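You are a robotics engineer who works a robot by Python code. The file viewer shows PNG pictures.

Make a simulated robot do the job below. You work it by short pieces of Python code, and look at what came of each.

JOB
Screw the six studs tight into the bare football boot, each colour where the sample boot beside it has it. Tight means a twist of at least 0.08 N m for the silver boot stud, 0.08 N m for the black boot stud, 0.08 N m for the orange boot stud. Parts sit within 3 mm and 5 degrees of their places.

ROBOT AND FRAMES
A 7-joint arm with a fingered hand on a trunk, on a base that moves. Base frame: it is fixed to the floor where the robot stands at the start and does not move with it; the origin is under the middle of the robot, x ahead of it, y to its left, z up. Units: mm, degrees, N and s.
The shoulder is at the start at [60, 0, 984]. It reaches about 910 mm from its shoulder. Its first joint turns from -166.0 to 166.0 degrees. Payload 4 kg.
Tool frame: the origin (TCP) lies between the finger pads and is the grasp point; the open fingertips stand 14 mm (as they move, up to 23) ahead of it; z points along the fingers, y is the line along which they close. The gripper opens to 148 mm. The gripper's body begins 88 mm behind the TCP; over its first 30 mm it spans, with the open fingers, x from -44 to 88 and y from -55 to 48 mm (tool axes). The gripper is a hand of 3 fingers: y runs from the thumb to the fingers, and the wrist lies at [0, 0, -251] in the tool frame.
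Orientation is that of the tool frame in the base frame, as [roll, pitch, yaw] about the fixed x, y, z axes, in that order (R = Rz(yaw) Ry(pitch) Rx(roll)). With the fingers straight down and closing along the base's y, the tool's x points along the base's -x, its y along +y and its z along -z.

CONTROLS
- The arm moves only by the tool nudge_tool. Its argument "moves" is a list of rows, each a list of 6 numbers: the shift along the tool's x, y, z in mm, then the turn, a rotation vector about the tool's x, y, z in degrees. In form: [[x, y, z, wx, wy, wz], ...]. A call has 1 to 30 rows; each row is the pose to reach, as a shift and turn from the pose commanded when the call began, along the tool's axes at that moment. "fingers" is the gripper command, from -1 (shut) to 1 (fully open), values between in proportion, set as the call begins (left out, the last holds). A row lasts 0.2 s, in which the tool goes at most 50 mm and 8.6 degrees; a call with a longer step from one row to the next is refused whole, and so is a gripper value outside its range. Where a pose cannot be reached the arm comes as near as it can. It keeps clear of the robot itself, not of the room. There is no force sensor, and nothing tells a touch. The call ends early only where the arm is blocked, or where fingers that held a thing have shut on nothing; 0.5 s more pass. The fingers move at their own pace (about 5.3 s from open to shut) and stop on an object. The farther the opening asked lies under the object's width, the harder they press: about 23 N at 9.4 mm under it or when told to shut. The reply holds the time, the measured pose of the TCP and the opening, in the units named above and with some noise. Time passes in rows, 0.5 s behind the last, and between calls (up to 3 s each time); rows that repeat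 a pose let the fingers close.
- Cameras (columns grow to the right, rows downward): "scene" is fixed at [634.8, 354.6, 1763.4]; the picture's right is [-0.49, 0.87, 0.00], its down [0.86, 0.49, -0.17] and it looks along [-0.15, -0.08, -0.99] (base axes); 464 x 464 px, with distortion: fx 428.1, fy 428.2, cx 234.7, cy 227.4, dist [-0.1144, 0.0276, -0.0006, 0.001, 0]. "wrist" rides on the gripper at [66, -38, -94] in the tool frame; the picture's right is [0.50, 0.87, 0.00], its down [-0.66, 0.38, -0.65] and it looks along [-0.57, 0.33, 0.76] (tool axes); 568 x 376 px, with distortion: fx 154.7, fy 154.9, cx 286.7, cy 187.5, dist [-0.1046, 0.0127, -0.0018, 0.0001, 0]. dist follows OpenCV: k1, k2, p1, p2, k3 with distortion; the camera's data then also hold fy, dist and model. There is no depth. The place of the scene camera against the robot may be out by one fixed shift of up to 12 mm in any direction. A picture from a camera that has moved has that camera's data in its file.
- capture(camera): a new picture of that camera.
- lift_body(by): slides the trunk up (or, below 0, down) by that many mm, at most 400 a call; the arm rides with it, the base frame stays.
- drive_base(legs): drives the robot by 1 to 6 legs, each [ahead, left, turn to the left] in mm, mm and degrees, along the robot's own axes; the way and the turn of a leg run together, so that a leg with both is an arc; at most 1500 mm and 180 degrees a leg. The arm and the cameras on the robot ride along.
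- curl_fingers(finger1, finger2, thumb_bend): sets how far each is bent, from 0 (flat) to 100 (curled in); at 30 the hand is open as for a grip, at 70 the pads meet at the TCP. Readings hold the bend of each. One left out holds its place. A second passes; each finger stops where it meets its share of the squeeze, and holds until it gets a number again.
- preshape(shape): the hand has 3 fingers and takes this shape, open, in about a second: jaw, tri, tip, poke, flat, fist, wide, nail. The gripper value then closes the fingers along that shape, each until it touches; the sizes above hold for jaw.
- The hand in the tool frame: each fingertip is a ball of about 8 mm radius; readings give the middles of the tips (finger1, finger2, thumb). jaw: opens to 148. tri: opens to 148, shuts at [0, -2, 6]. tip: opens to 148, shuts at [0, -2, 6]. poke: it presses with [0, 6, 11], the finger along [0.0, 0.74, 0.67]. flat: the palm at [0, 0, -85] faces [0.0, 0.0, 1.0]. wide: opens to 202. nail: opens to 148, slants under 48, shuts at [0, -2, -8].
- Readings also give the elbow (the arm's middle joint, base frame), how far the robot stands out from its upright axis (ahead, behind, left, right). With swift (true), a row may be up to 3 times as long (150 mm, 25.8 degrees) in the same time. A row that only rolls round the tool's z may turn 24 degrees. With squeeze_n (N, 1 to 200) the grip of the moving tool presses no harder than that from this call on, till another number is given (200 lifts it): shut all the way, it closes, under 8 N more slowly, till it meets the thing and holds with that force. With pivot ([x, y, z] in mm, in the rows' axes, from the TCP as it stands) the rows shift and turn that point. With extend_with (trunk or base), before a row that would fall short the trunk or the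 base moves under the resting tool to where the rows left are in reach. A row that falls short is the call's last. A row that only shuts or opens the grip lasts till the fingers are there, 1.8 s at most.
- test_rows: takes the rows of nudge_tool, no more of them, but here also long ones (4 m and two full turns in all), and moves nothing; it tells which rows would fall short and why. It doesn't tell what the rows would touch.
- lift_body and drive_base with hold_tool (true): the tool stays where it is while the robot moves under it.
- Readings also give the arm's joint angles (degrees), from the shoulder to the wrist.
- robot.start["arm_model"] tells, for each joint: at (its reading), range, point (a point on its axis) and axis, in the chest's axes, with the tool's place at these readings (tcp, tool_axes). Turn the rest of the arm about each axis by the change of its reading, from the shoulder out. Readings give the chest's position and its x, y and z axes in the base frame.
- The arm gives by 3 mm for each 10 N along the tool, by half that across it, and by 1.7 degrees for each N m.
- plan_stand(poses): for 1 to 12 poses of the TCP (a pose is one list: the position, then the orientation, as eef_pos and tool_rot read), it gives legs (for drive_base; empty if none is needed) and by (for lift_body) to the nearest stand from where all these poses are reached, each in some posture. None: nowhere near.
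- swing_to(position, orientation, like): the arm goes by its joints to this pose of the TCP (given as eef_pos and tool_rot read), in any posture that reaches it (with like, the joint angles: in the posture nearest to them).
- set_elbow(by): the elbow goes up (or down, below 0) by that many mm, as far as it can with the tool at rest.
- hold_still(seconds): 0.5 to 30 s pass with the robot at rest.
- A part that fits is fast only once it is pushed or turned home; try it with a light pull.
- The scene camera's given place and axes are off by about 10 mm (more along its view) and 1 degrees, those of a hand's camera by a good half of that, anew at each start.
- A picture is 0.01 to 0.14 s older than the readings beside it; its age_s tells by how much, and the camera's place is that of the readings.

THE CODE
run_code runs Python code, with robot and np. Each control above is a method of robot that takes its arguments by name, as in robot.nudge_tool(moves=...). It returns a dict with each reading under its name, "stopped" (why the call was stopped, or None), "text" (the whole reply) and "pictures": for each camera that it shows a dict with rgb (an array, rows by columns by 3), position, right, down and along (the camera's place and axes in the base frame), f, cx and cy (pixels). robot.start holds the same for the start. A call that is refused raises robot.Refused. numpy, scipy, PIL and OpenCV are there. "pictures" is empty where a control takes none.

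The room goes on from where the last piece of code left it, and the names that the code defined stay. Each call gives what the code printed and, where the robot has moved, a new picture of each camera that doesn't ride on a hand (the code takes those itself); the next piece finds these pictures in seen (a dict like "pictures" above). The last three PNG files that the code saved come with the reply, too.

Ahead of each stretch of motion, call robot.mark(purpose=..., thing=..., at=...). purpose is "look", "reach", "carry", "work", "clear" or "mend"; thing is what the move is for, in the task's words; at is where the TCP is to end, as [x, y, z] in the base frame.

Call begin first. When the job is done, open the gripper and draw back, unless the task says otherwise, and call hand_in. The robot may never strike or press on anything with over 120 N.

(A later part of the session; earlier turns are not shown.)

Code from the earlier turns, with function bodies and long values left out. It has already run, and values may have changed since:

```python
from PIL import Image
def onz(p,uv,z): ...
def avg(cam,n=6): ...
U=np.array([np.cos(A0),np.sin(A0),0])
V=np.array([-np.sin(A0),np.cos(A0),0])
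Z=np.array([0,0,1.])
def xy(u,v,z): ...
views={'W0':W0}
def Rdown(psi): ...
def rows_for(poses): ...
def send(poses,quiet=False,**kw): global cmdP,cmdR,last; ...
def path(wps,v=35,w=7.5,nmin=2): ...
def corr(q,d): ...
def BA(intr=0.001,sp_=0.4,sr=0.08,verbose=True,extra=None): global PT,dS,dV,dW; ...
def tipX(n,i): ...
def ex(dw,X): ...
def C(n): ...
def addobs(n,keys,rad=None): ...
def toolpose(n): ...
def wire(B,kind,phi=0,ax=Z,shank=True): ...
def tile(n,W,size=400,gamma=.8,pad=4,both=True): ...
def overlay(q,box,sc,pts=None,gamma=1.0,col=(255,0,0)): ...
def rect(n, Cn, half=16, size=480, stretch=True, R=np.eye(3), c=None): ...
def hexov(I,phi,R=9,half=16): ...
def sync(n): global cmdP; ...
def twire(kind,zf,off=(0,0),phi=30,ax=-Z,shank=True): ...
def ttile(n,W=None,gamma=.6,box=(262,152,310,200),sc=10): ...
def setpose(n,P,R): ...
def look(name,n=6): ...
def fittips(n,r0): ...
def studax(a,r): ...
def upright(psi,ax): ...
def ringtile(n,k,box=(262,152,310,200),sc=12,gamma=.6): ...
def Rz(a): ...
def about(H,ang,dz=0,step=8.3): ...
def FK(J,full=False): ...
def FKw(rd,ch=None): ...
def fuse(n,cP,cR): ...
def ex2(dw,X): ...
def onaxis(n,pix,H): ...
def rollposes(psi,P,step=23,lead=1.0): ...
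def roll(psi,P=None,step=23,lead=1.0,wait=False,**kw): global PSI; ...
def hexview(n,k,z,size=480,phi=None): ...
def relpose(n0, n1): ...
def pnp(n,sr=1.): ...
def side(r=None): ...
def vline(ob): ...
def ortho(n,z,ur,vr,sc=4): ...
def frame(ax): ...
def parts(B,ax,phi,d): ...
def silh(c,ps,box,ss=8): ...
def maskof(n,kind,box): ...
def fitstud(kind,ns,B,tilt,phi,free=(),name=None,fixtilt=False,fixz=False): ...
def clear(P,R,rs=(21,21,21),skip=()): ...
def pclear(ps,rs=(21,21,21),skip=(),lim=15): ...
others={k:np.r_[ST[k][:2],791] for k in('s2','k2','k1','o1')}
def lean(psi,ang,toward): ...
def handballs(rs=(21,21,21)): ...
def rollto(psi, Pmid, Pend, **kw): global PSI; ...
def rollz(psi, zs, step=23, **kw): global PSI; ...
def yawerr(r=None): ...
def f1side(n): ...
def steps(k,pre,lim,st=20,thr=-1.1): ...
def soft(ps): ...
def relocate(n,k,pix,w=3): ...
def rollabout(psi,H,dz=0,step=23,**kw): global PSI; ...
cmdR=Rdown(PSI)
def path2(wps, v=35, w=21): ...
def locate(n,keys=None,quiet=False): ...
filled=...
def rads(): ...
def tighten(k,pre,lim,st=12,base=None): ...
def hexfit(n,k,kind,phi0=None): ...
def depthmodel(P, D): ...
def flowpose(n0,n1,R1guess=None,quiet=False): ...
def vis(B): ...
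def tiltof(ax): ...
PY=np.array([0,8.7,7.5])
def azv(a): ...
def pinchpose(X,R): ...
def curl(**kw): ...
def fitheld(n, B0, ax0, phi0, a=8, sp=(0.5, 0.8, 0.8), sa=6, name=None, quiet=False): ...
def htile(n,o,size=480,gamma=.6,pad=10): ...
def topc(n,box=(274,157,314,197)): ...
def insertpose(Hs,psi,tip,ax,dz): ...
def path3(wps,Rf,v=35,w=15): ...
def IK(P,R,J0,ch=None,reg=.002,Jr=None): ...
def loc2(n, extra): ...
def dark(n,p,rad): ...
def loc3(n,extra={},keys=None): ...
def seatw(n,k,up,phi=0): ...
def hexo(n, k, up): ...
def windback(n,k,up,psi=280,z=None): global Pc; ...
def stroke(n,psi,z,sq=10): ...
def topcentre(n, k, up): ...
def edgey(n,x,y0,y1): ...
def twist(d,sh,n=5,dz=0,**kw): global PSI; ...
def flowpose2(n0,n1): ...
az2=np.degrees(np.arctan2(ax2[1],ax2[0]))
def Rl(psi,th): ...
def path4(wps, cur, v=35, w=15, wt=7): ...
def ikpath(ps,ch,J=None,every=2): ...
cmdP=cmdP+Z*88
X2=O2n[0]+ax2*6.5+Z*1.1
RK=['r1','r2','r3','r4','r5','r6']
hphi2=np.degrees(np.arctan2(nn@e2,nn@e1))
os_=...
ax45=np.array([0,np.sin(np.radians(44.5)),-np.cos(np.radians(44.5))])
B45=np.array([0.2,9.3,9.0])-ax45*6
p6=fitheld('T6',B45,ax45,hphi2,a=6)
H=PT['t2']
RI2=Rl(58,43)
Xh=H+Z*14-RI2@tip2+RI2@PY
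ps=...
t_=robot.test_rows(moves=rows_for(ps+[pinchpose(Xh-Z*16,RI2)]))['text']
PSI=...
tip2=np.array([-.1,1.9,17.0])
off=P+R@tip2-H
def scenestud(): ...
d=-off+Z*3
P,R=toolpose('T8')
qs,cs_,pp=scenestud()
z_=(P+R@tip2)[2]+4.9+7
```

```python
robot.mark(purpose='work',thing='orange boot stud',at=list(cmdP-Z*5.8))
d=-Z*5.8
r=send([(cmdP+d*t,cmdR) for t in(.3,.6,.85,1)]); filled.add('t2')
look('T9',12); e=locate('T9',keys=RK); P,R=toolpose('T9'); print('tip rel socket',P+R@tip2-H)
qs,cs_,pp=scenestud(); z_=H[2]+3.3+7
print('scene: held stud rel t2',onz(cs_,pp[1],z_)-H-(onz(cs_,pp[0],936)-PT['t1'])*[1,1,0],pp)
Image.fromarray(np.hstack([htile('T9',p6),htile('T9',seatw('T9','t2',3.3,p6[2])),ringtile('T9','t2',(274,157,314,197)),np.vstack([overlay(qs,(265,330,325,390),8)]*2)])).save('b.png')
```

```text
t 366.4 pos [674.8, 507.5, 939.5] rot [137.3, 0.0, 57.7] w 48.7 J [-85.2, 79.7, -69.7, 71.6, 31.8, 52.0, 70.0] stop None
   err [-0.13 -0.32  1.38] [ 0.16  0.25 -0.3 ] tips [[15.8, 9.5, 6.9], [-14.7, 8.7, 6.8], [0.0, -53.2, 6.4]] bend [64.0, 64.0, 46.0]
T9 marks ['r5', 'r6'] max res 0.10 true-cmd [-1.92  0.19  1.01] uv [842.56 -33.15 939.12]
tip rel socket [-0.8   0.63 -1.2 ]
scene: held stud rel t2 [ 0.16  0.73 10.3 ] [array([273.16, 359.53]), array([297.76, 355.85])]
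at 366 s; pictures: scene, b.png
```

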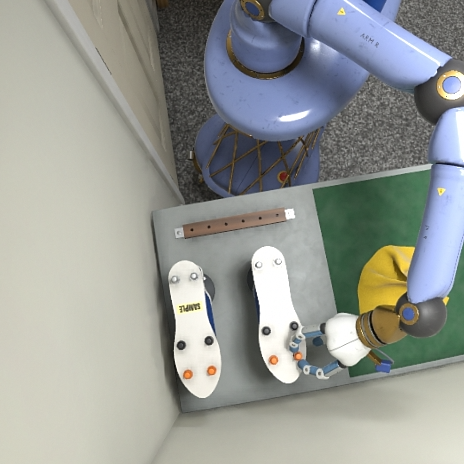

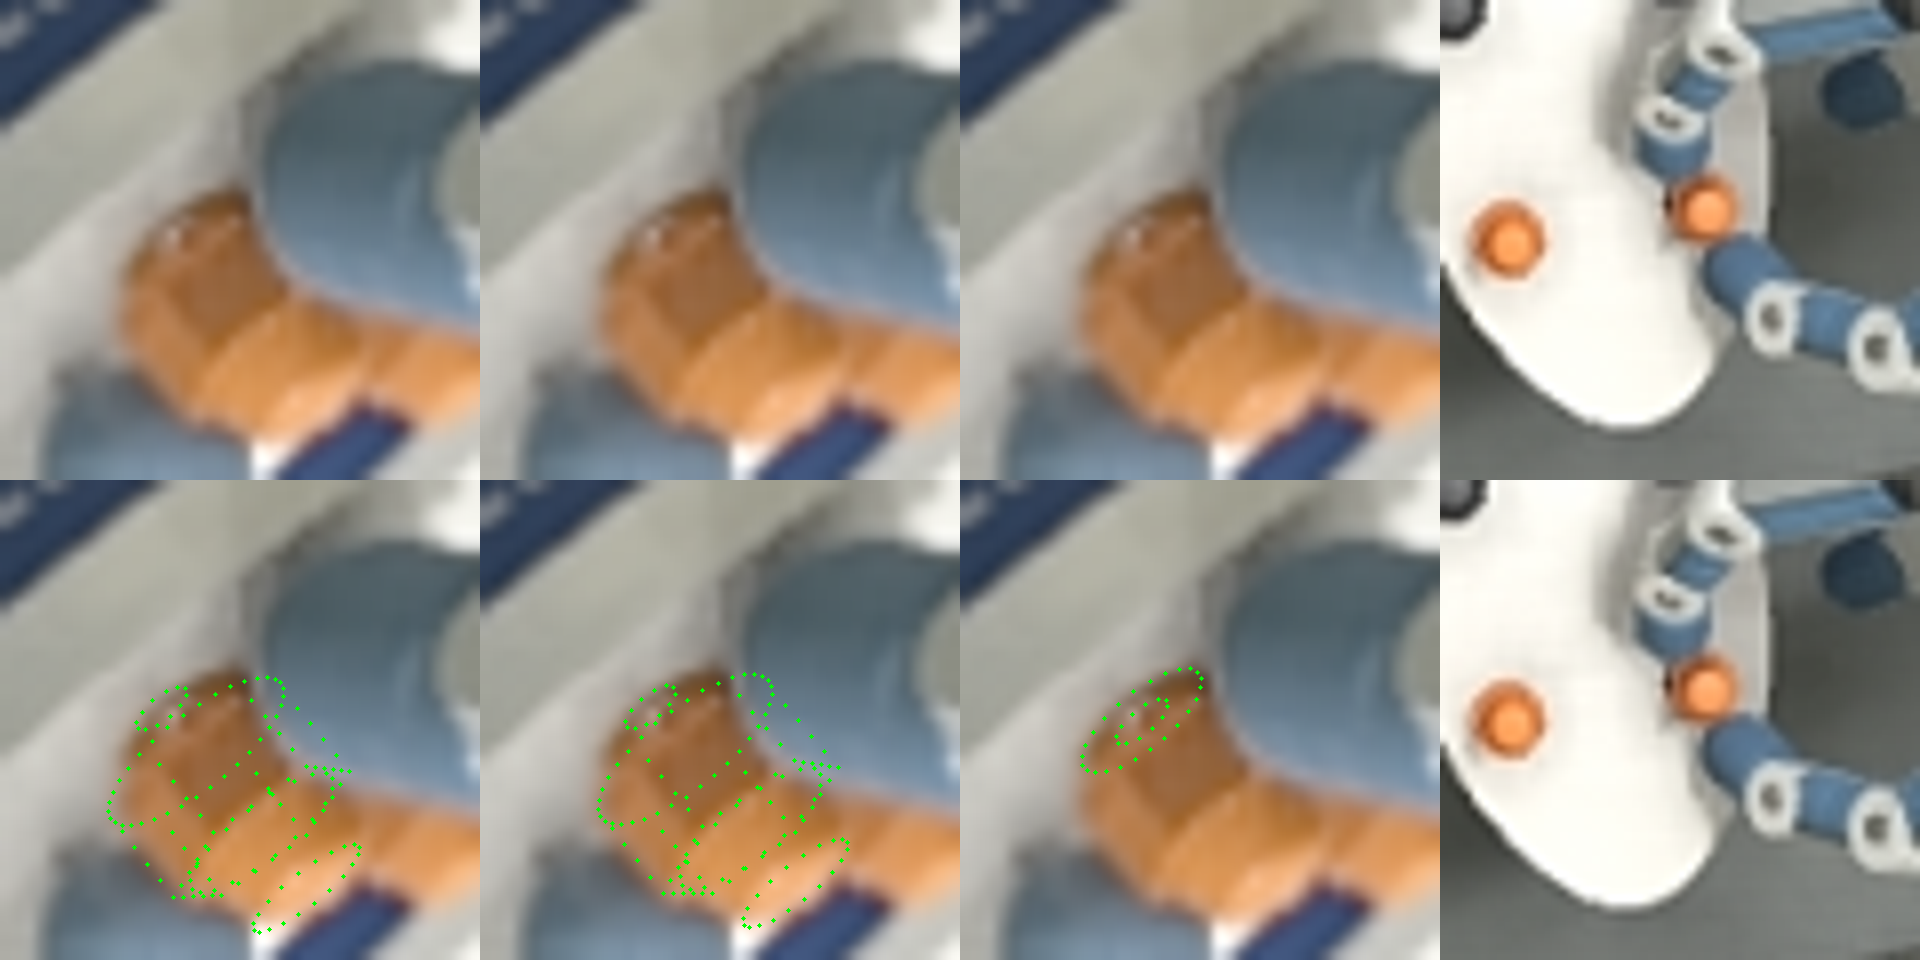

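```python
ps=about(H-np.r_[e[:2],0],-13,-.6,step=3.3); print(pclear(ps,(18,18,53),lim=30)); t_=robot.test_rows(moves=rows_for(ps))['text']; print(t_)
if t_.startswith('every'):
    r=send(ps); PSI=45
    look('T10',12); e=locate('T10',keys=RK); P,R=toolpose('T10'); print('tip rel socket',P+R@tip2-H,side())
    qs,cs_,pp=scenestud(); print('scene: held stud rel t2',onz(cs_,pp[1],z_)-H-(onz(cs_,pp[0],936)-PT['t1'])*[1,1,0],pp)
    Image.fromarray(np.hstack([htile('T10',p6),htile('T10',seatw('T10','t2',3.3,p6[2])),np.vstack([overlay(qs,(265,330,325,390),8)]*2)])).save('b.png')
```

```text
{'back': 26.1, 'boot': 0.8, 'm2': 14.1, 't1': 25.5}
every row is in reach
fingertips at the last pose, as now bent (base frame): [[695.0, 513.0, 939.0], [673.0, 491.0, 939.0], [652.0, 534.0, 898.0]]
t 367.6 pos [675.0, 509.6, 939.4] rot [136.7, -0.4, 44.8] w 47.7 J [-78.3, 84.1, -72.1, 55.3, 30.7, 68.6, 83.9] stop None
   err [-1.94 -0.65  1.88] [ 0.07 -0.5  -0.2 ] tips [[15.1, 8.2, 8.0], [-15.5, 9.5, 7.0], [0.0, -53.2, 6.4]] bend [64.0, 64.0, 46.0]
T10 no marks
tip rel socket [-0.57  0.55 -0.08] [-0.45 -0.48  0.  ]
scene: held stud rel t2 [ 0.16  0.38 10.3 ] [array([273.15, 359.54]), array([297.59, 355.76])]
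at 368 s; pictures: scene, b.png
```

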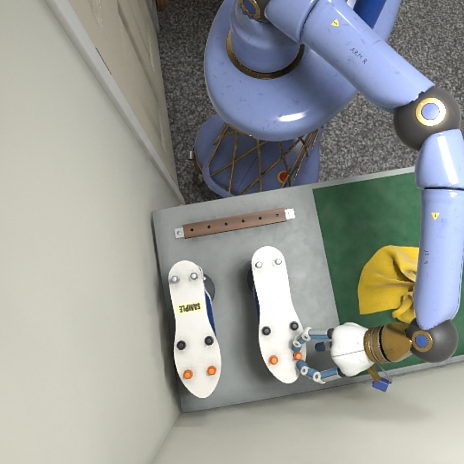

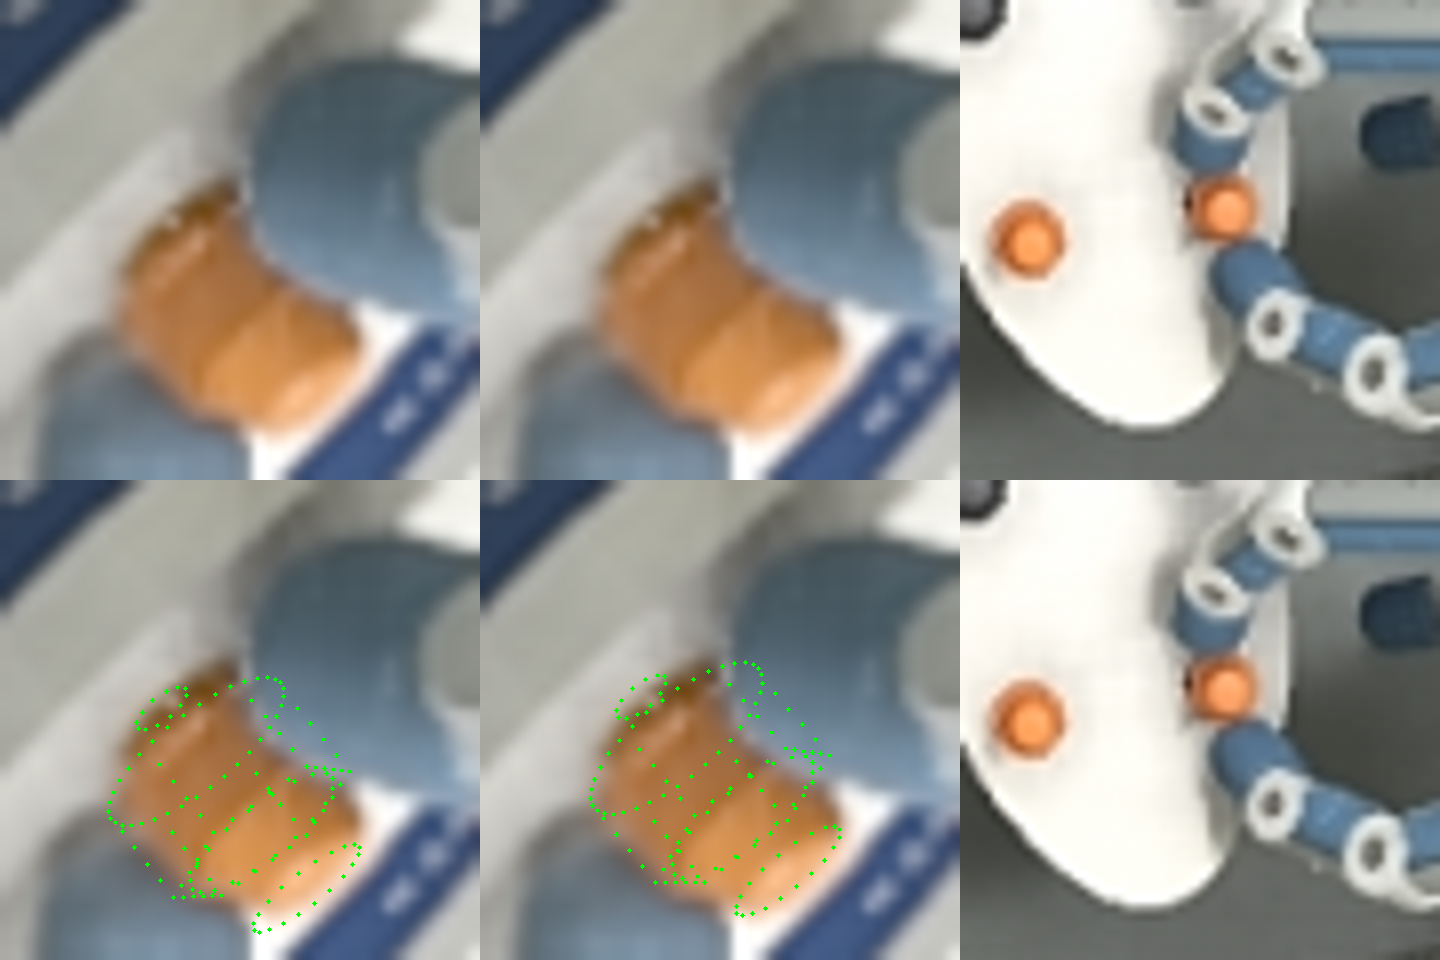

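```python
r=curl(finger1=62,finger2=62)
look('T11',6)
if rads()[:2].min()>20:
    Xp=cmdP+cmdR@PY; Xq=H+Z*11.5+np.array([1.,.3,0])
    ps=soft(path4([(Xp+Z*2,47,38),(Xq,62,0)],(45,43),wt=5.5)); print(len(ps),pclear(ps,(23,23,53),lim=30)); t_=robot.test_rows(moves=rows_for(ps))['text']; print(t_)
    r=send(ps); PSI=62
    look('T12',12); e=locate('T12',keys=RK); ph=hexo('T12','t2',3.3)
    Image.fromarray(np.hstack([htile('T11',seatw('T11','t2',3.3,p6[2]))]+[tile('T12',wire(H+Z*3.3,'o',p_,Z),480,gamma=1,pad=6) for p_ in (ph-12,ph,ph+12)])).save('b.png')
```

```text
t 368.9 pos [676.0, 509.1, 938.4] rot [136.9, -0.2, 44.7] w 51.6 J [-78.2, 84.1, -72.0, 55.3, 30.8, 68.6, 83.9] stop None
   tips [[18.7, 10.9, 7.8], [-19.2, 9.4, 5.6], [0.0, -53.2, 6.4]] bend [62.0, 63.0, 46.0] rads [21.64 21.38 53.2 ]
11 {'back': 26.8, 'boot': 2.9, 'm1': 26.4, 'm2': 13.4, 't1': 19.1}
every row is in reach
fingertips at the last pose, as now bent (base frame): [[695.0, 516.0, 941.0], [676.0, 483.0, 943.0], [631.0, 529.0, 943.0]]
t 371.5 pos [677.1, 503.1, 949.5] rot [180.0, 0.1, 61.7] w 51.5 J [-56.3, 66.8, -49.3, 55.2, 46.3, 74.6, 44.6] stop None
   err [-0.92 -1.68  1.37] [-0.09  0.05 -0.3 ] tips [[20.5, 11.3, 5.9], [-19.8, 11.6, 5.1], [0.0, -53.2, 6.4]] bend [62.0, 62.0, 46.0]
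T12 marks ['r5'] max res 0.03 true-cmd [-0.12 -1.33  0.9 ] uv [843.46 -39.78 949.03]
T12 phi 54.0 0.8 shift [0.64 0.52] cost 4.8 5.5
at 372 s; pictures: scene, b.png
```

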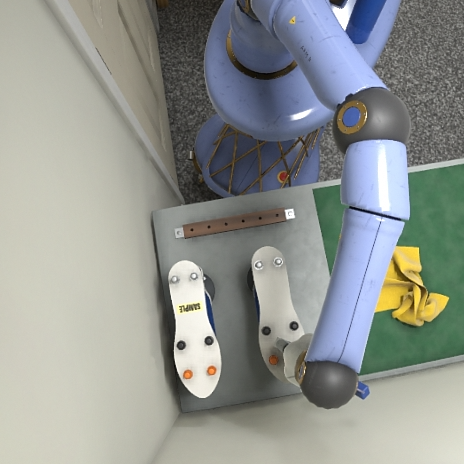

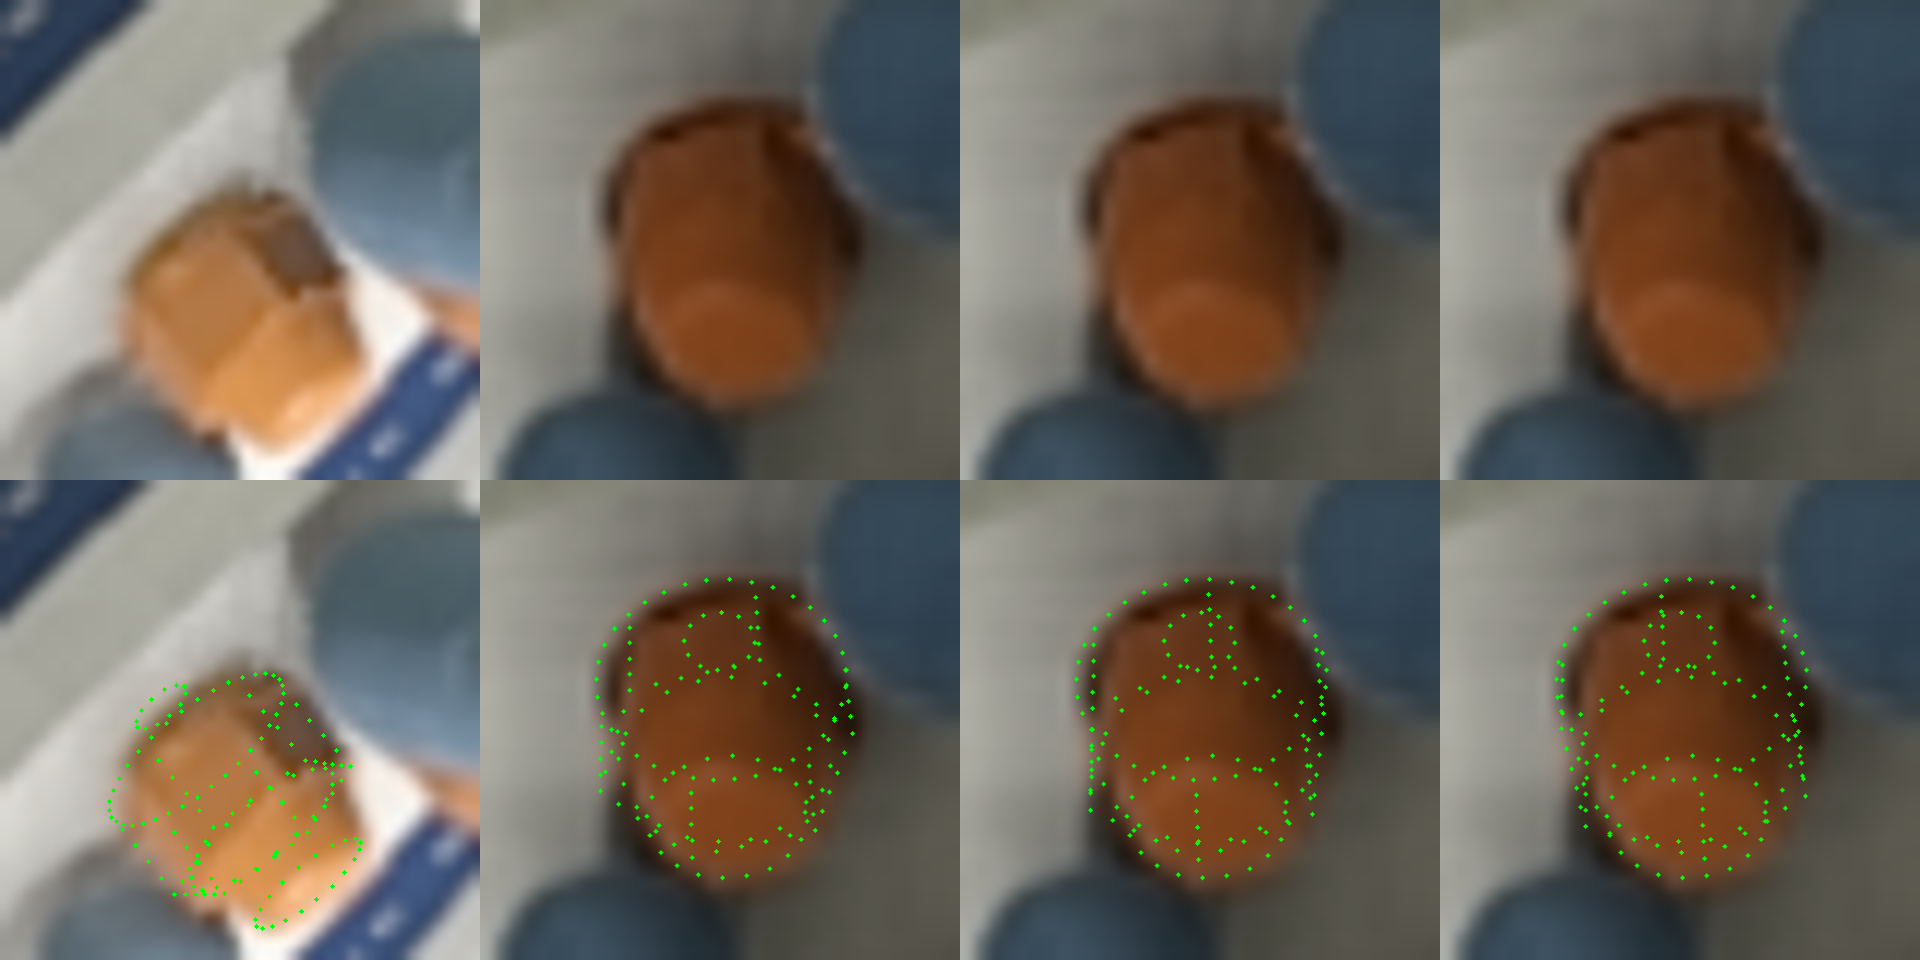

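```python
r=curl(finger1=63,finger2=63,thumb_bend=63)
Pc=H+np.array([.6,.5,17.3])
r=send(soft(path([(Pc+Z*1.7,Rdown(80))],v=3,w=7))); PSI=80; print(rads())
if rads().max()<23.5:
    r=roll(259,Pc+Z*.7,step=21)
    look('T13',10); e=locate('T13',keys=RK); ph=hexo('T13','t2',3.3); b,dr=topcentre('T13','t2',3.3); print(b,onaxis('T13',b,H),rads())
    Image.fromarray(np.hstack([tile('T13',wire(H+Z*3.3,'o',p_,Z),400,gamma=1,pad=10) for p_ in (ph,50)])).save('b.png')
```

```text
t 372.8 pos [677.3, 503.2, 949.5] rot [180.0, 0.0, 61.7] w 38.8 J [-56.3, 66.8, -49.3, 55.2, 46.3, 74.6, 44.6] stop None
   tips [[18.4, 10.3, 6.0], [-18.6, 10.5, 6.7], [0.5, -40.4, 7.6]] bend [63.0, 63.0, 53.0] rads [21.09 21.36 40.4 ]
t 374.5 pos [684.2, 500.1, 949.0] rot [-179.7, -0.2, 79.9] w 23.2 J [-53.8, 66.3, -45.7, 53.6, 43.3, 74.1, 27.2] stop None
   err [-1.1  -0.79  0.87] [ 0.25  0.26 -0.1 ] tips [[18.4, 10.3, 6.0], [-18.6, 10.5, 6.7], [0.1, -23.9, 6.0]] bend [63.0, 63.0, 62.0]
[21.09 21.36 23.9 ]
at 374 s; pictures: scene
```

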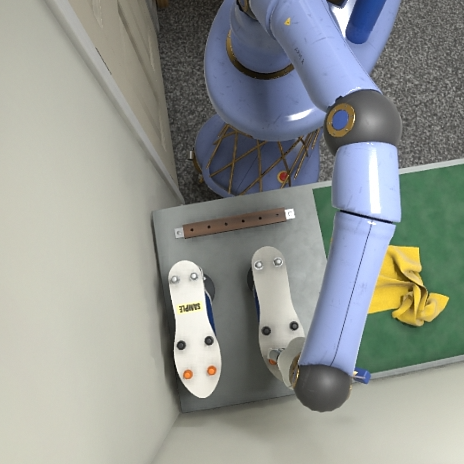

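```python
r=roll(259,Pc+Z*.7,step=21)
look('T13',10); e=locate('T13',keys=RK); ph=hexo('T13','t2',3.3); b,dr=topcentre('T13','t2',3.3); print(b,onaxis('T13',b,H),rads())
Image.fromarray(np.hstack([tile('T13',wire(H+Z*3.3,'o',p_,Z),400,gamma=1,pad=10) for p_ in (ph,50)])).save('b.png')
```

```text
t 377.0 pos [684.5, 499.6, 949.0] rot [-179.9, 0.1, -100.9] w 20.8 J [-42.2, 59.9, -15.6, 54.1, 14.6, 67.5, -140.2] stop None
   err [-0.8  -1.29  1.87] [ 0.08 -0.12  0.1 ] tips [[18.4, 10.3, 6.0], [-18.6, 10.5, 6.7], [0.2, -21.1, 6.6]] bend [63.0, 63.0, 63.0]
T13 no marks
T13 phi 57.0 50.8 shift [0.14 0.21] cost 3.2 4.0
[285.13 184.91] (np.float64(16.793139766224954), np.float64(0.39522222288655645)) [21.09 21.36 21.1 ]
at 377 s; pictures: scene, b.png
```

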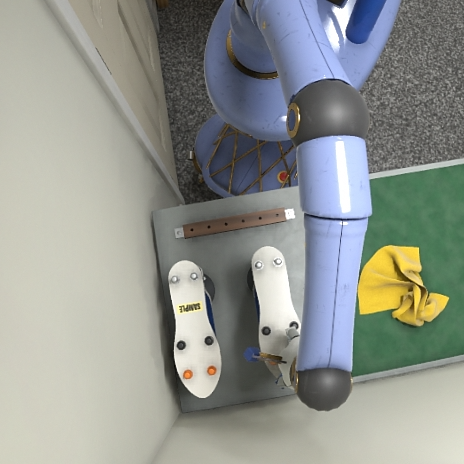

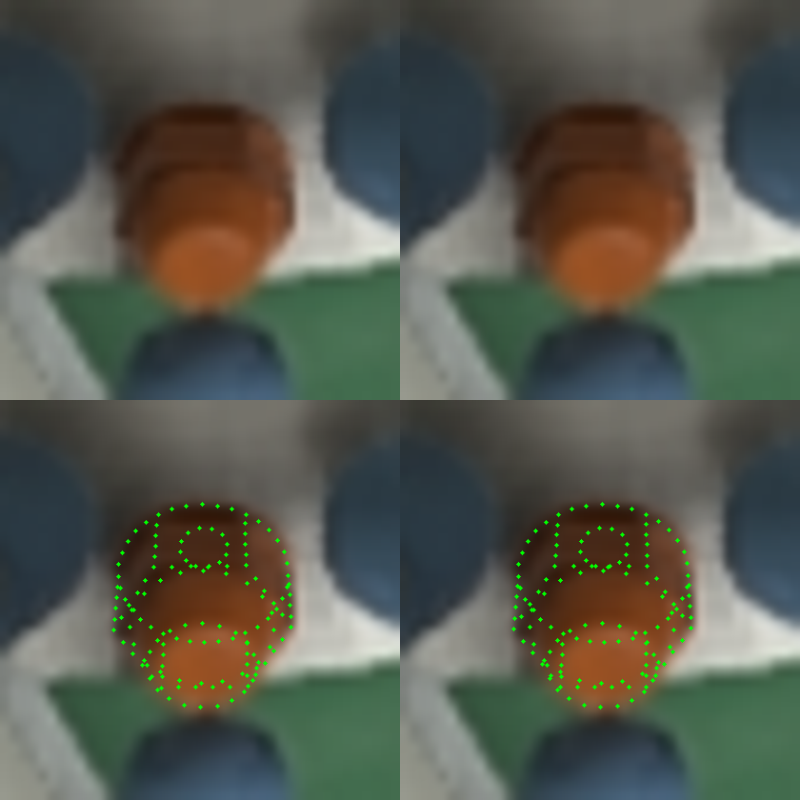

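```python
turned=0
def cycle(n,to=38,back=280):
    global turned
    r=send([(Pc-Z*.2,cmdR)],fingers=-1,squeeze_n=10); print('   closed',rads(),side())
    if rads().max()>16.3: return False
    p0=PSI; r=roll(to,Pc-Z*.8,step=21); turned+=p0-PSI; print('   run',rads(),side(),'turned',turned); look(n+'a',4)
    if r['stopped'] or side()[:2].min()<-2.2: return False
    r=send([(Pc+Z*.6,cmdR)],fingers=-.62); print('   open',rads())
    if rads().min()<18.5: return False
    r=roll(back,Pc+Z*.4); look(n+'b',8); locate(n+'b',keys=RK); up=3.3-turned/360; ph=hexo(n+'b','t2',up); dl=(ph-90-PSI+30)%60-30; b,_=topcentre(n+'b','t2',up); print('   lag',dl,'top',onaxis(n+'b',b,H),rads())
    return abs(dl)<18 and not r['stopped']
ns=['T13']
for n in('T14','T15'):
    ok=cycle(n); ns+=[x for x in(n+'a',n+'b') if x in views]
    if not ok: break
Image.fromarray(np.hstack([ttile(n,None,.7,sc=8)[:384] for n in ns])).save('b.png')
```

```text
t 378.1 pos [684.5, 500.2, 945.5] rot [180.0, 0.1, -101.0] w 13.2 J [-42.2, 60.3, -15.6, 53.6, 14.7, 67.6, -139.9] stop None
   err [-0.8  -0.69 -0.73] [ 0.1  -0.02 -0.  ] tips [[12.4, 7.2, 6.2], [-12.9, 6.9, 5.9], [-0.7, -14.4, 5.9]] bend [66.0, 67.0, 66.0]
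   closed [14.34 14.63 14.42] [ 0.04  0.47 -0.7 ]
t 381.0 pos [685.1, 500.7, 945.5] rot [-179.8, 0.0, 37.7] w 12.6 J [-55.7, 68.8, -51.9, 53.4, 49.4, 75.8, 67.4] stop None
   err [-0.2  -0.19 -0.13] [ 0.16  0.12 -0.3 ] tips [[11.9, 7.0, 5.6], [-12.9, 7.1, 5.3], [-0.7, -14.4, 5.9]] bend [67.0, 67.0, 67.0]
   run [13.81 14.72 14.42] [ 0.11  0.3  -0.7 ] turned 221.0
t 381.7 pos [684.8, 500.8, 947.3] rot [-179.8, 0.0, 38.0] w 16.3 J [-55.7, 68.6, -51.9, 53.3, 49.3, 76.0, 67.3] stop None
   err [-0.5  -0.09  0.27] [ 0.16  0.12 -0.  ] tips [[13.5, 8.1, 6.1], [-15.3, 7.9, 5.8], [0.1, -16.2, 6.0]] bend [65.0, 65.0, 66.0]
   open [15.74 17.22 16.2 ]
at 382 s; pictures: scene, b.png
```

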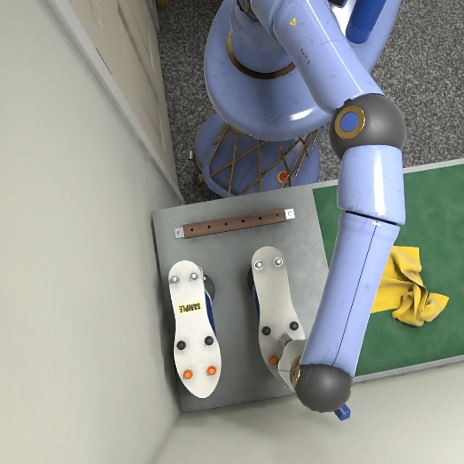

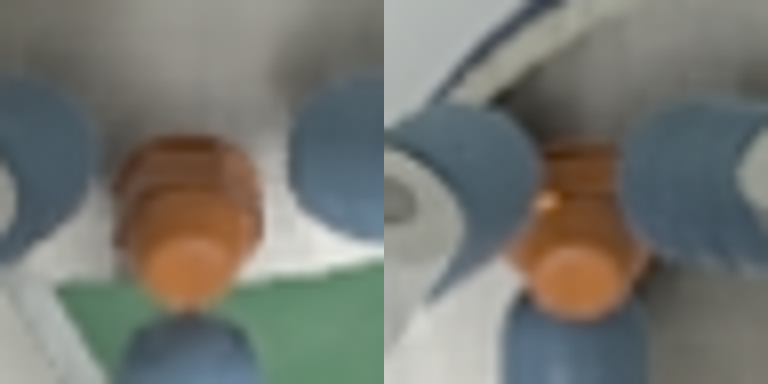

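```python
def back_(n,back=280,**kw):
    r=roll(back,Pc+Z*.2,**kw); look(n+'b',8); locate(n+'b',keys=RK); up=3.3-turned/360; ph=hexo(n+'b','t2',up); dl=(ph-90-PSI+30)%60-30; b,_=topcentre(n+'b','t2',up); print('   lag',dl,'top',onaxis(n+'b',b,H),rads())
    return abs(dl)<18 and not r['stopped'] and rads().min()>18.5
def cycle(n,to=38):
    global turned
    r=send([(cmdP,cmdR)],fingers=-1,squeeze_n=10); print('   closed',rads(),side())
    if rads().max()>16.3 or r['grip_width']>17.5: return False
    p0=PSI; r=roll(to,Pc-Z*.7,step=21); turned+=p0-PSI; print('   run',rads(),side(),'turned',turned); look(n+'a',4)
    if r['stopped'] or side()[:2].min()<-2.2 or r['grip_width']>17.5: return False
    return back_(n,wait=True,fingers=-.62)
ok=back_('T14'); ns=['T14b']
for n in('T15','T16'):
    if not ok: break
    ok=cycle(n); ns+=[x for x in(n+'a',n+'b') if x in views]
Image.fromarray(np.hstack([ttile(n,None,.7,sc=8)[:384] for n in ns])).save('b.png')
```

```text
t 384.9 pos [682.8, 500.4, 947.3] rot [179.9, 0.2, -79.8] w 27.3 J [-40.7, 59.7, -12.0, 54.1, 11.4, 67.1, -159.7] stop None
   err [-2.5  -0.49  0.67] [0.18 0.13 0.2 ] tips [[19.5, 10.6, 6.1], [-19.0, 10.4, 5.6], [0.8, -22.3, 6.7]] bend [63.0, 63.0, 63.0]
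T14b marks ['r3', 'r4'] max res 0.01 true-cmd [-2.28 -0.54  0.83] uv [845.46 -45.42 947.45]
T14b phi 15.0 9.8 shift [0.29 0.31] cost 2.0 2.9
   lag -0.21164184340909742 top (np.float64(16.45351593278258), np.float64(0.423353849741598)) [22.19 21.66 22.31]
t 386.1 pos [684.5, 501.1, 946.5] rot [-180.0, 0.1, -80.1] w 13.5 J [-40.7, 59.8, -12.1, 53.9, 11.5, 67.2, -159.4] stop None
   err [-0.8   0.21 -0.13] [ 0.1   0.02 -0.1 ] tips [[11.8, 6.7, 5.3], [-12.7, 7.2, 4.5], [-0.4, -14.5, 5.6]] bend [67.0, 67.0, 67.0]
   closed [13.57 14.6  14.51] [-0.1   0.11 -0.4 ]
t 389.1 pos [683.7, 500.4, 947.9] rot [-179.8, 0.0, 37.7] w 13.6 J [-55.3, 68.4, -51.1, 53.2, 48.6, 76.0, 67.7] stop None
   err [-1.6  -0.49  2.17] [ 0.16  0.12 -0.3 ] tips [[12.7, 7.5, 4.8], [-12.7, 7.2, 4.5], [-0.4, -14.5, 5.6]] bend [67.0, 67.0, 67.0]
   run [14.75 14.6  14.51] [ 0.15  0.11 -0.4 ] turned 463.0
t 393.0 pos [683.4, 501.6, 948.5] rot [179.9, 0.2, -80.0] w 27.9 J [-40.6, 59.9, -11.9, 53.6, 11.3, 67.5, -159.6] stop None
   err [-1.9   0.71  1.87] [0.18 0.13 0.  ] tips [[18.9, 11.2, 5.8], [-19.1, 10.9, 5.7], [0.3, -22.2, 5.7]] bend [63.0, 63.0, 63.0]
T15b marks ['r3', 'r4'] max res 0.05 true-cmd [-1.09  0.1   1.15] uv [846.79 -45.68 947.78]
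T15b phi 15.0 11.1 shift [ 0.68 -0.4 ] cost 2.0 3.0
   lag 1.0864828254770487 top (np.float64(16.44160044730984), np.float64(-0.2020301128689798)) [21.97 21.99 22.2 ]
t 394.5 pos [683.0, 499.8, 947.1] rot [179.9, 0.1, -80.2] w 13.2 J [-40.6, 59.9, -11.9, 53.7, 11.4, 67.3, -159.4] stop None
   err [-2.3  -1.09  0.47] [ 0.08  0.12 -0.2 ] tips [[11.8, 7.1, 5.8], [-12.2, 6.6, 6.2], [-0.5, -13.9, 6.2]] bend [67.0, 67.0, 66.0]
   closed [13.77 13.87 13.91] [ 0.25  0.38 -0.5 ]
t 397.5 pos [684.7, 500.8, 947.2] rot [-179.9, 0.0, 37.6] w 12.7 J [-55.8, 68.6, -52.1, 53.6, 49.3, 75.9, 67.7] stop None
   err [-0.6  -0.09  1.47] [ 0.08  0.06 -0.4 ] tips [[12.2, 5.7, 6.1], [-12.2, 6.6, 6.2], [-0.5, -13.9, 6.2]] bend [67.0, 67.0, 66.0]
   run [13.47 13.87 13.91] [-1.16  0.38 -0.5 ] turned 705.0
t 401.4 pos [684.6, 499.8, 945.7] rot [-180.0, 0.2, -80.1] w 27.7 J [-41.3, 60.1, -13.7, 53.4, 12.9, 67.6, -160.4] stop None
   err [-0.7  -1.09 -0.93] [ 0.2   0.03 -0.1 ] tips [[20.6, 11.7, 5.6], [-18.1, 10.0, 6.8], [0.2, -22.0, 5.5]] bend [62.0, 62.0, 63.0]
T16b marks ['r3', 'r4'] max res 0.09 true-cmd [-0.25 -0.86 -0.1 ] uv [846.83 -46.96 946.53]
T16b phi 6.0 9.2 shift [0.08 0.15] cost 1.5 2.7
   lag -0.8279288788330632 top (np.float64(14.612723095121282), np.float64(0.33443079345749127)) [23.69 20.68 22.  ]
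at 401 s; pictures: scene, b.png
```

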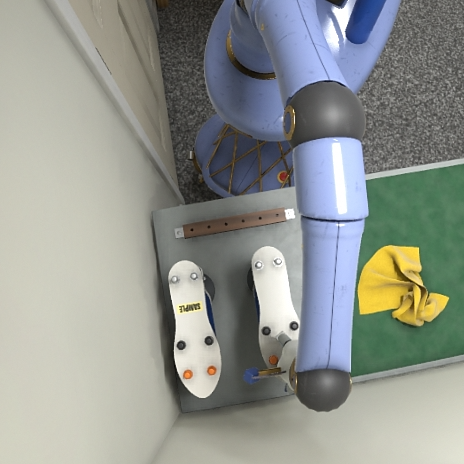

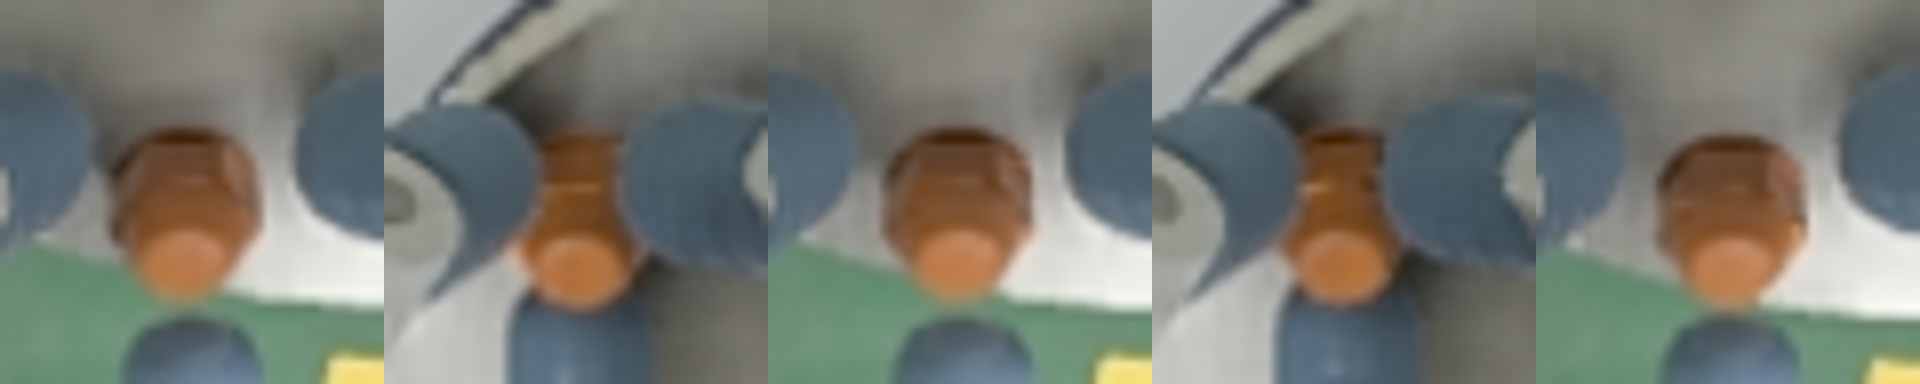

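```python
Pc=Pc-Z*.4
ok=cycle('T17'); ns=['T17a','T17b']
if ok:
    r=send([(cmdP-Z*.3,cmdR)],fingers=-1,squeeze_n=11); print('   closed',rads(),side())
    if rads().max()<16.3:
        r=roll(PSI-92,Pc-Z*1.3,step=21); turned+=92; print(rads(),side(),turned); look('T18',6); locate('T18',keys=RK); ns.append('T18')
Image.fromarray(np.hstack([ttile(n,None,.7,sc=8)[:384] for n in ns if n in views])).save('b.png')
```

```text
t 402.7 pos [684.2, 500.9, 946.5] rot [-180.0, 0.1, -80.2] w 12.0 J [-41.4, 60.0, -13.7, 53.7, 12.9, 67.5, -160.1] stop None
   err [-1.1   0.01 -0.13] [ 0.1   0.02 -0.2 ] tips [[13.8, 7.2, 5.0], [-12.0, 7.0, 5.9], [-0.5, -14.0, 6.0]] bend [67.0, 66.0, 67.0]
   closed [15.57 13.89 14.01] [-0.66 -0.06 -0.5 ]
t 405.8 pos [683.8, 501.1, 946.1] rot [-179.8, 0.0, 37.9] w 11.7 J [-55.7, 68.8, -52.2, 53.2, 49.6, 76.3, 67.4] stop None
   err [-1.5   0.21  0.77] [ 0.16  0.12 -0.1 ] tips [[12.7, 7.4, 5.4], [-11.7, 7.5, 7.2], [-0.5, -14.0, 6.0]] bend [67.0, 66.0, 67.0]
   run [14.7  13.9  14.01] [ 0.06 -0.65 -0.5 ] turned 947.0
t 409.6 pos [684.1, 498.5, 947.9] rot [179.9, 0.1, -80.0] w 29.2 J [-41.0, 60.0, -13.2, 53.6, 12.5, 67.6, -160.2] stop None
   err [-1.2  -2.39  1.67] [0.08 0.12 0.  ] tips [[18.4, 10.5, 5.9], [-18.4, 11.7, 6.0], [0.8, -22.3, 5.8]] bend [63.0, 62.0, 62.0]
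T17b marks ['r3', 'r4'] max res 0.05 true-cmd [-0.68 -1.39  1.04] uv [846.15 -47.09 947.27]
T17b phi 6.0 8.3 shift [ 0.48 -0.09] cost 1.4 2.5
   lag -1.6986386385436276 top (np.float64(14.336236480753769), np.float64(0.09850170809458413)) [21.19 21.8  22.31]
t 411.0 pos [684.3, 499.6, 947.0] rot [179.9, 0.2, -80.3] w 14.9 J [-41.1, 60.1, -13.3, 53.5, 12.6, 67.6, -159.9] stop None
   err [-1.   -1.29  1.07] [ 0.18  0.13 -0.3 ] tips [[10.7, 7.3, 4.9], [-11.7, 6.7, 4.3], [0.0, -13.7, 4.9]] bend [67.0, 67.0, 66.0]
   closed [12.95 13.48 13.7 ] [0.97 0.05 0.  ]
t 412.7 pos [685.5, 501.1, 947.6] rot [179.8, 0.0, -172.3] w 16.4 J [-47.8, 62.5, -29.0, 53.5, 27.4, 69.6, -74.2] stop None
   err [0.2  0.21 2.87] [ 0.2   0.03 -0.3 ] tips [[11.9, 5.7, 5.6], [-11.7, 6.7, 4.3], [0.0, -13.7, 4.9]] bend [67.0, 67.0, 65.0]
[13.19 13.48 13.7 ] [-1.01  0.05  0.  ] 1039.0
T18 no marks
at 413 s; pictures: scene, b.png
```

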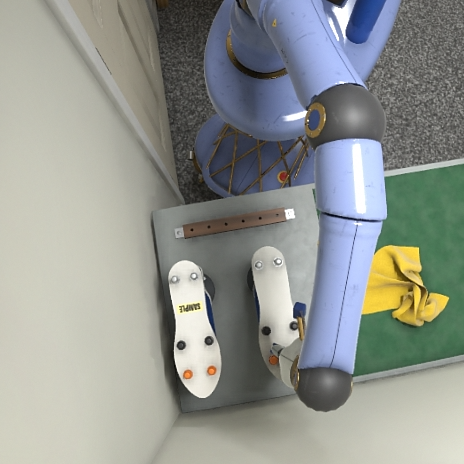

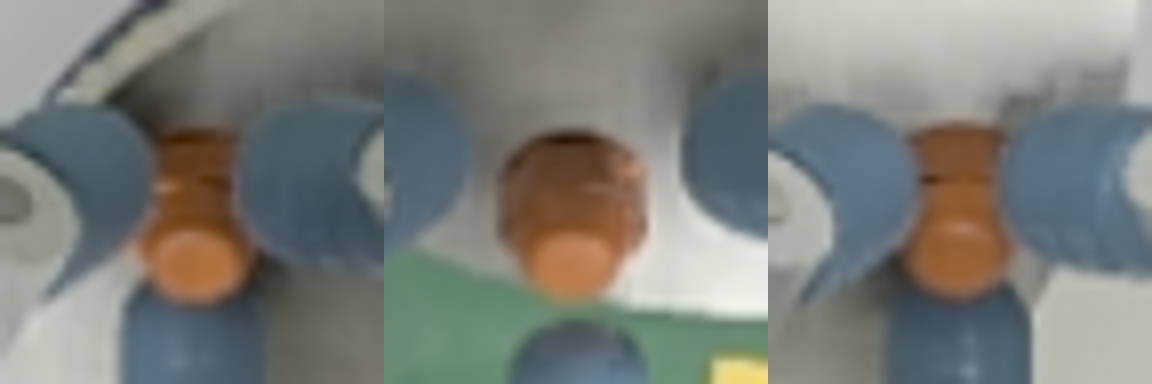

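```python
ns=['T18']
for i in range(5):
    r=roll(PSI-13,Pc-Z*1.8,step=8.4); turned+=13; n='T19_%d'%i; look(n,5); ns.append(n); print(rads(),side(),yawerr(),turned)
    if side()[:2].mean()<-1.3 or side()[:2].min()<-2.3: break
Image.fromarray(np.hstack([ttile(n,None,.7,sc=7)[:336] for n in ns])).save('b.png')
```

```text
t 413.6 pos [685.3, 501.0, 947.5] rot [179.9, 0.3, 175.0] w 16.7 J [-49.7, 63.0, -33.1, 54.2, 31.1, 69.8, -63.2] stop None
   err [0.   0.11 3.27] [ 0.07 -0.31  0.  ] tips [[11.9, 5.7, 5.6], [-11.7, 6.7, 4.3], [0.0, -13.7, 4.9]] bend [68.0, 67.0, 65.0]
[13.19 13.48 13.7 ] [-1.01  0.05  0.  ] 0.04079911894634868 1052.0
t 414.6 pos [685.6, 500.9, 947.5] rot [-180.0, 0.1, 162.0] w 16.9 J [-50.1, 63.7, -34.7, 53.5, 32.6, 70.7, -50.6] stop None
   err [0.3  0.01 3.27] [-0.03 -0.1   0.  ] tips [[11.9, 5.7, 5.6], [-11.7, 6.7, 4.3], [-0.4, -14.7, 3.4]] bend [68.0, 67.0, 65.0]
[13.19 13.48 14.71] [-1.01  0.05 -0.4 ] 0.005054922037854725 1065.0
t 415.4 pos [685.6, 500.6, 947.8] rot [180.0, 0.3, 148.9] w 14.9 J [-50.7, 64.0, -36.3, 53.7, 34.1, 70.9, -38.3] stop None
   err [ 0.3  -0.29  3.57] [-0.15 -0.26 -0.1 ] tips [[13.2, 5.9, 5.2], [-10.9, 8.0, 5.3], [-0.4, -13.8, 4.6]] bend [67.0, 67.0, 66.0]
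[14.46 13.52 13.81] [-1.49 -1.48 -0.4 ] -0.04487269790514268 1078.0
at 415 s; pictures: scene, b.png
```

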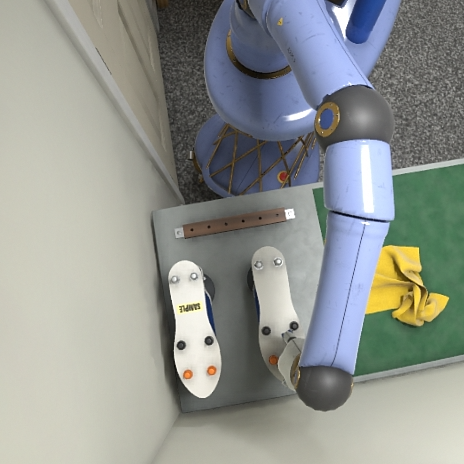

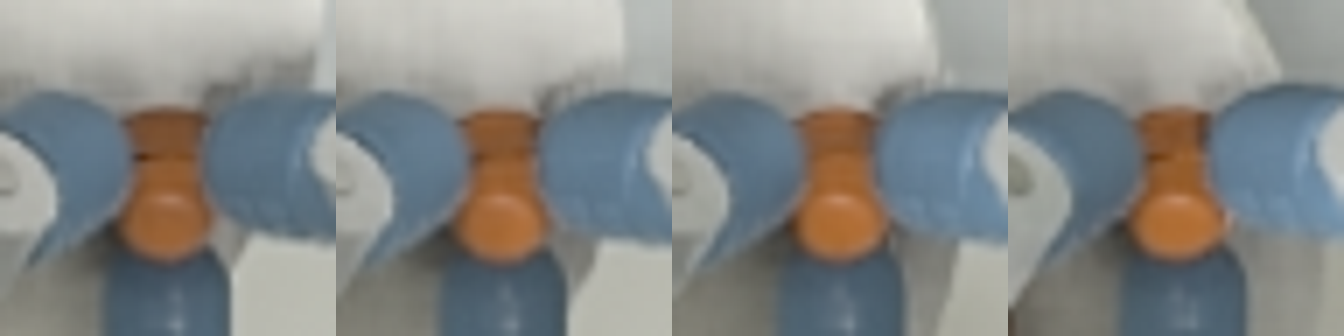

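```python
Pc=H+np.array([.7,.6,16.6])
r=send([(cmdP,cmdR),(Pc,cmdR)],fingers=-.62); print(rads())
look('T20',10); e=locate('T20',keys=RK); ph=hexo('T20','t2',0); print('lag',(ph-90-PSI+30)%60-30); flowpose2('T19_2','T20')
b,_=topcentre('T20','t2',0); print(b,onaxis('T20',b,H))
Image.fromarray(np.hstack([tile('T20',wire(H,'o',PSI+90+d_,Z),400,gamma=1,pad=6) for d_ in (0,10,20,30)])).save('b.png')
```

```text
t 417.1 pos [685.5, 501.1, 947.8] rot [179.9, 0.2, 149.1] w 28.6 J [-50.7, 63.9, -36.3, 53.7, 34.1, 71.0, -38.3] stop None
   err [0.1  0.11 2.07] [-0.02 -0.22  0.1 ] tips [[13.2, 7.9, 2.8], [-13.8, 8.3, 2.8], [-0.6, -18.0, 3.2]] bend [67.0, 67.0, 63.0]
[15.38 16.1  18.01]
T20 no marks
T20 phi 24.0 26.4 shift [ 0.91 -0.61] cost 11.6 14.8
lag 27.378973150433865
T19_2 -> T20 319 pts shift uv [ 0.27  0.38 -0.02] rot [-0.    0.05  0.06] sd yaw 0.004 med 0.63
[285.09 183.61] (np.float64(14.76881818220113), np.float64(-0.03650102241625524))
at 417 s; pictures: scene, b.png
```

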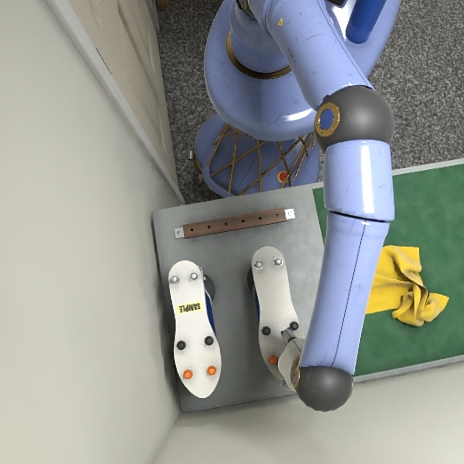

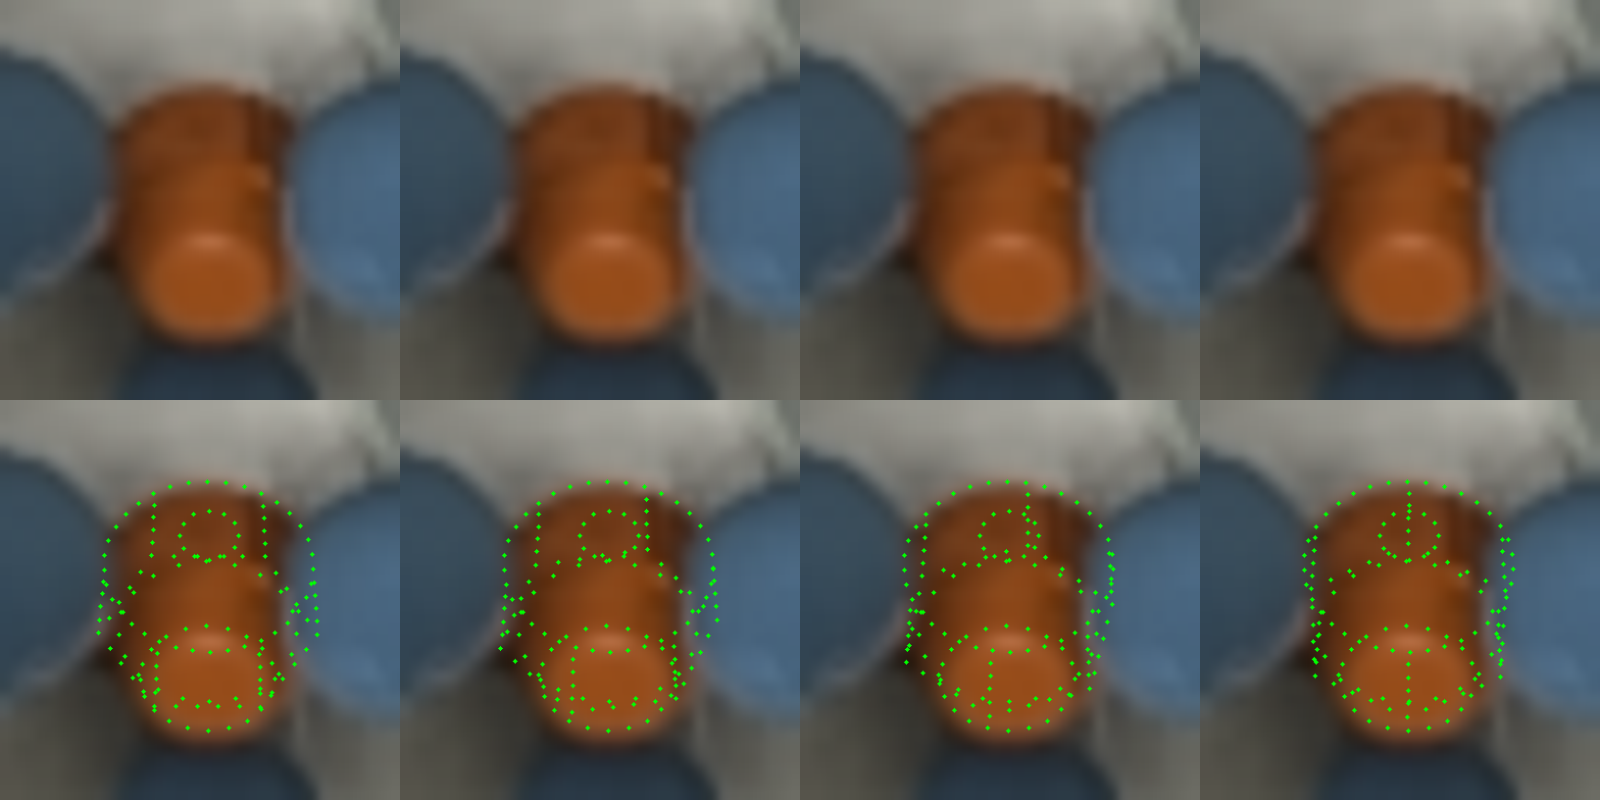

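```python
look('T21',6)
Image.fromarray(np.vstack([np.hstack([overlay(views[n],(170,130,410,300),4,None,.7) for n in ns_]) for ns_ in(('T17b','T19_2'),('T20','T21'))])).save('a.png')
print(last['text'][:400])
```

```text
time_s: 417.1
eef_pos: [685.5, 501.1, 947.8]
tool_rot: [179.9, 0.2, 149.1]
grip_width: 28.6
shape: jaw
bend: [67.0, 67.0, 63.0]
fingertips: [[13.2, 7.9, 2.8], [-13.8, 8.3, 2.8], [-0.6, -18.0, 3.2]]
joint angles: [-50.7, 63.9, -36.3, 53.7, 34.1, 71.0, -38.3]
elbow: [394.9, 369.8, 1272.4]
joints allow a turn about the tool's z of: [220.0, -150.0]
trunk travel left (down, up): [-587.0, 3.0]
robot x,
at 417 s; pictures: a.png
```

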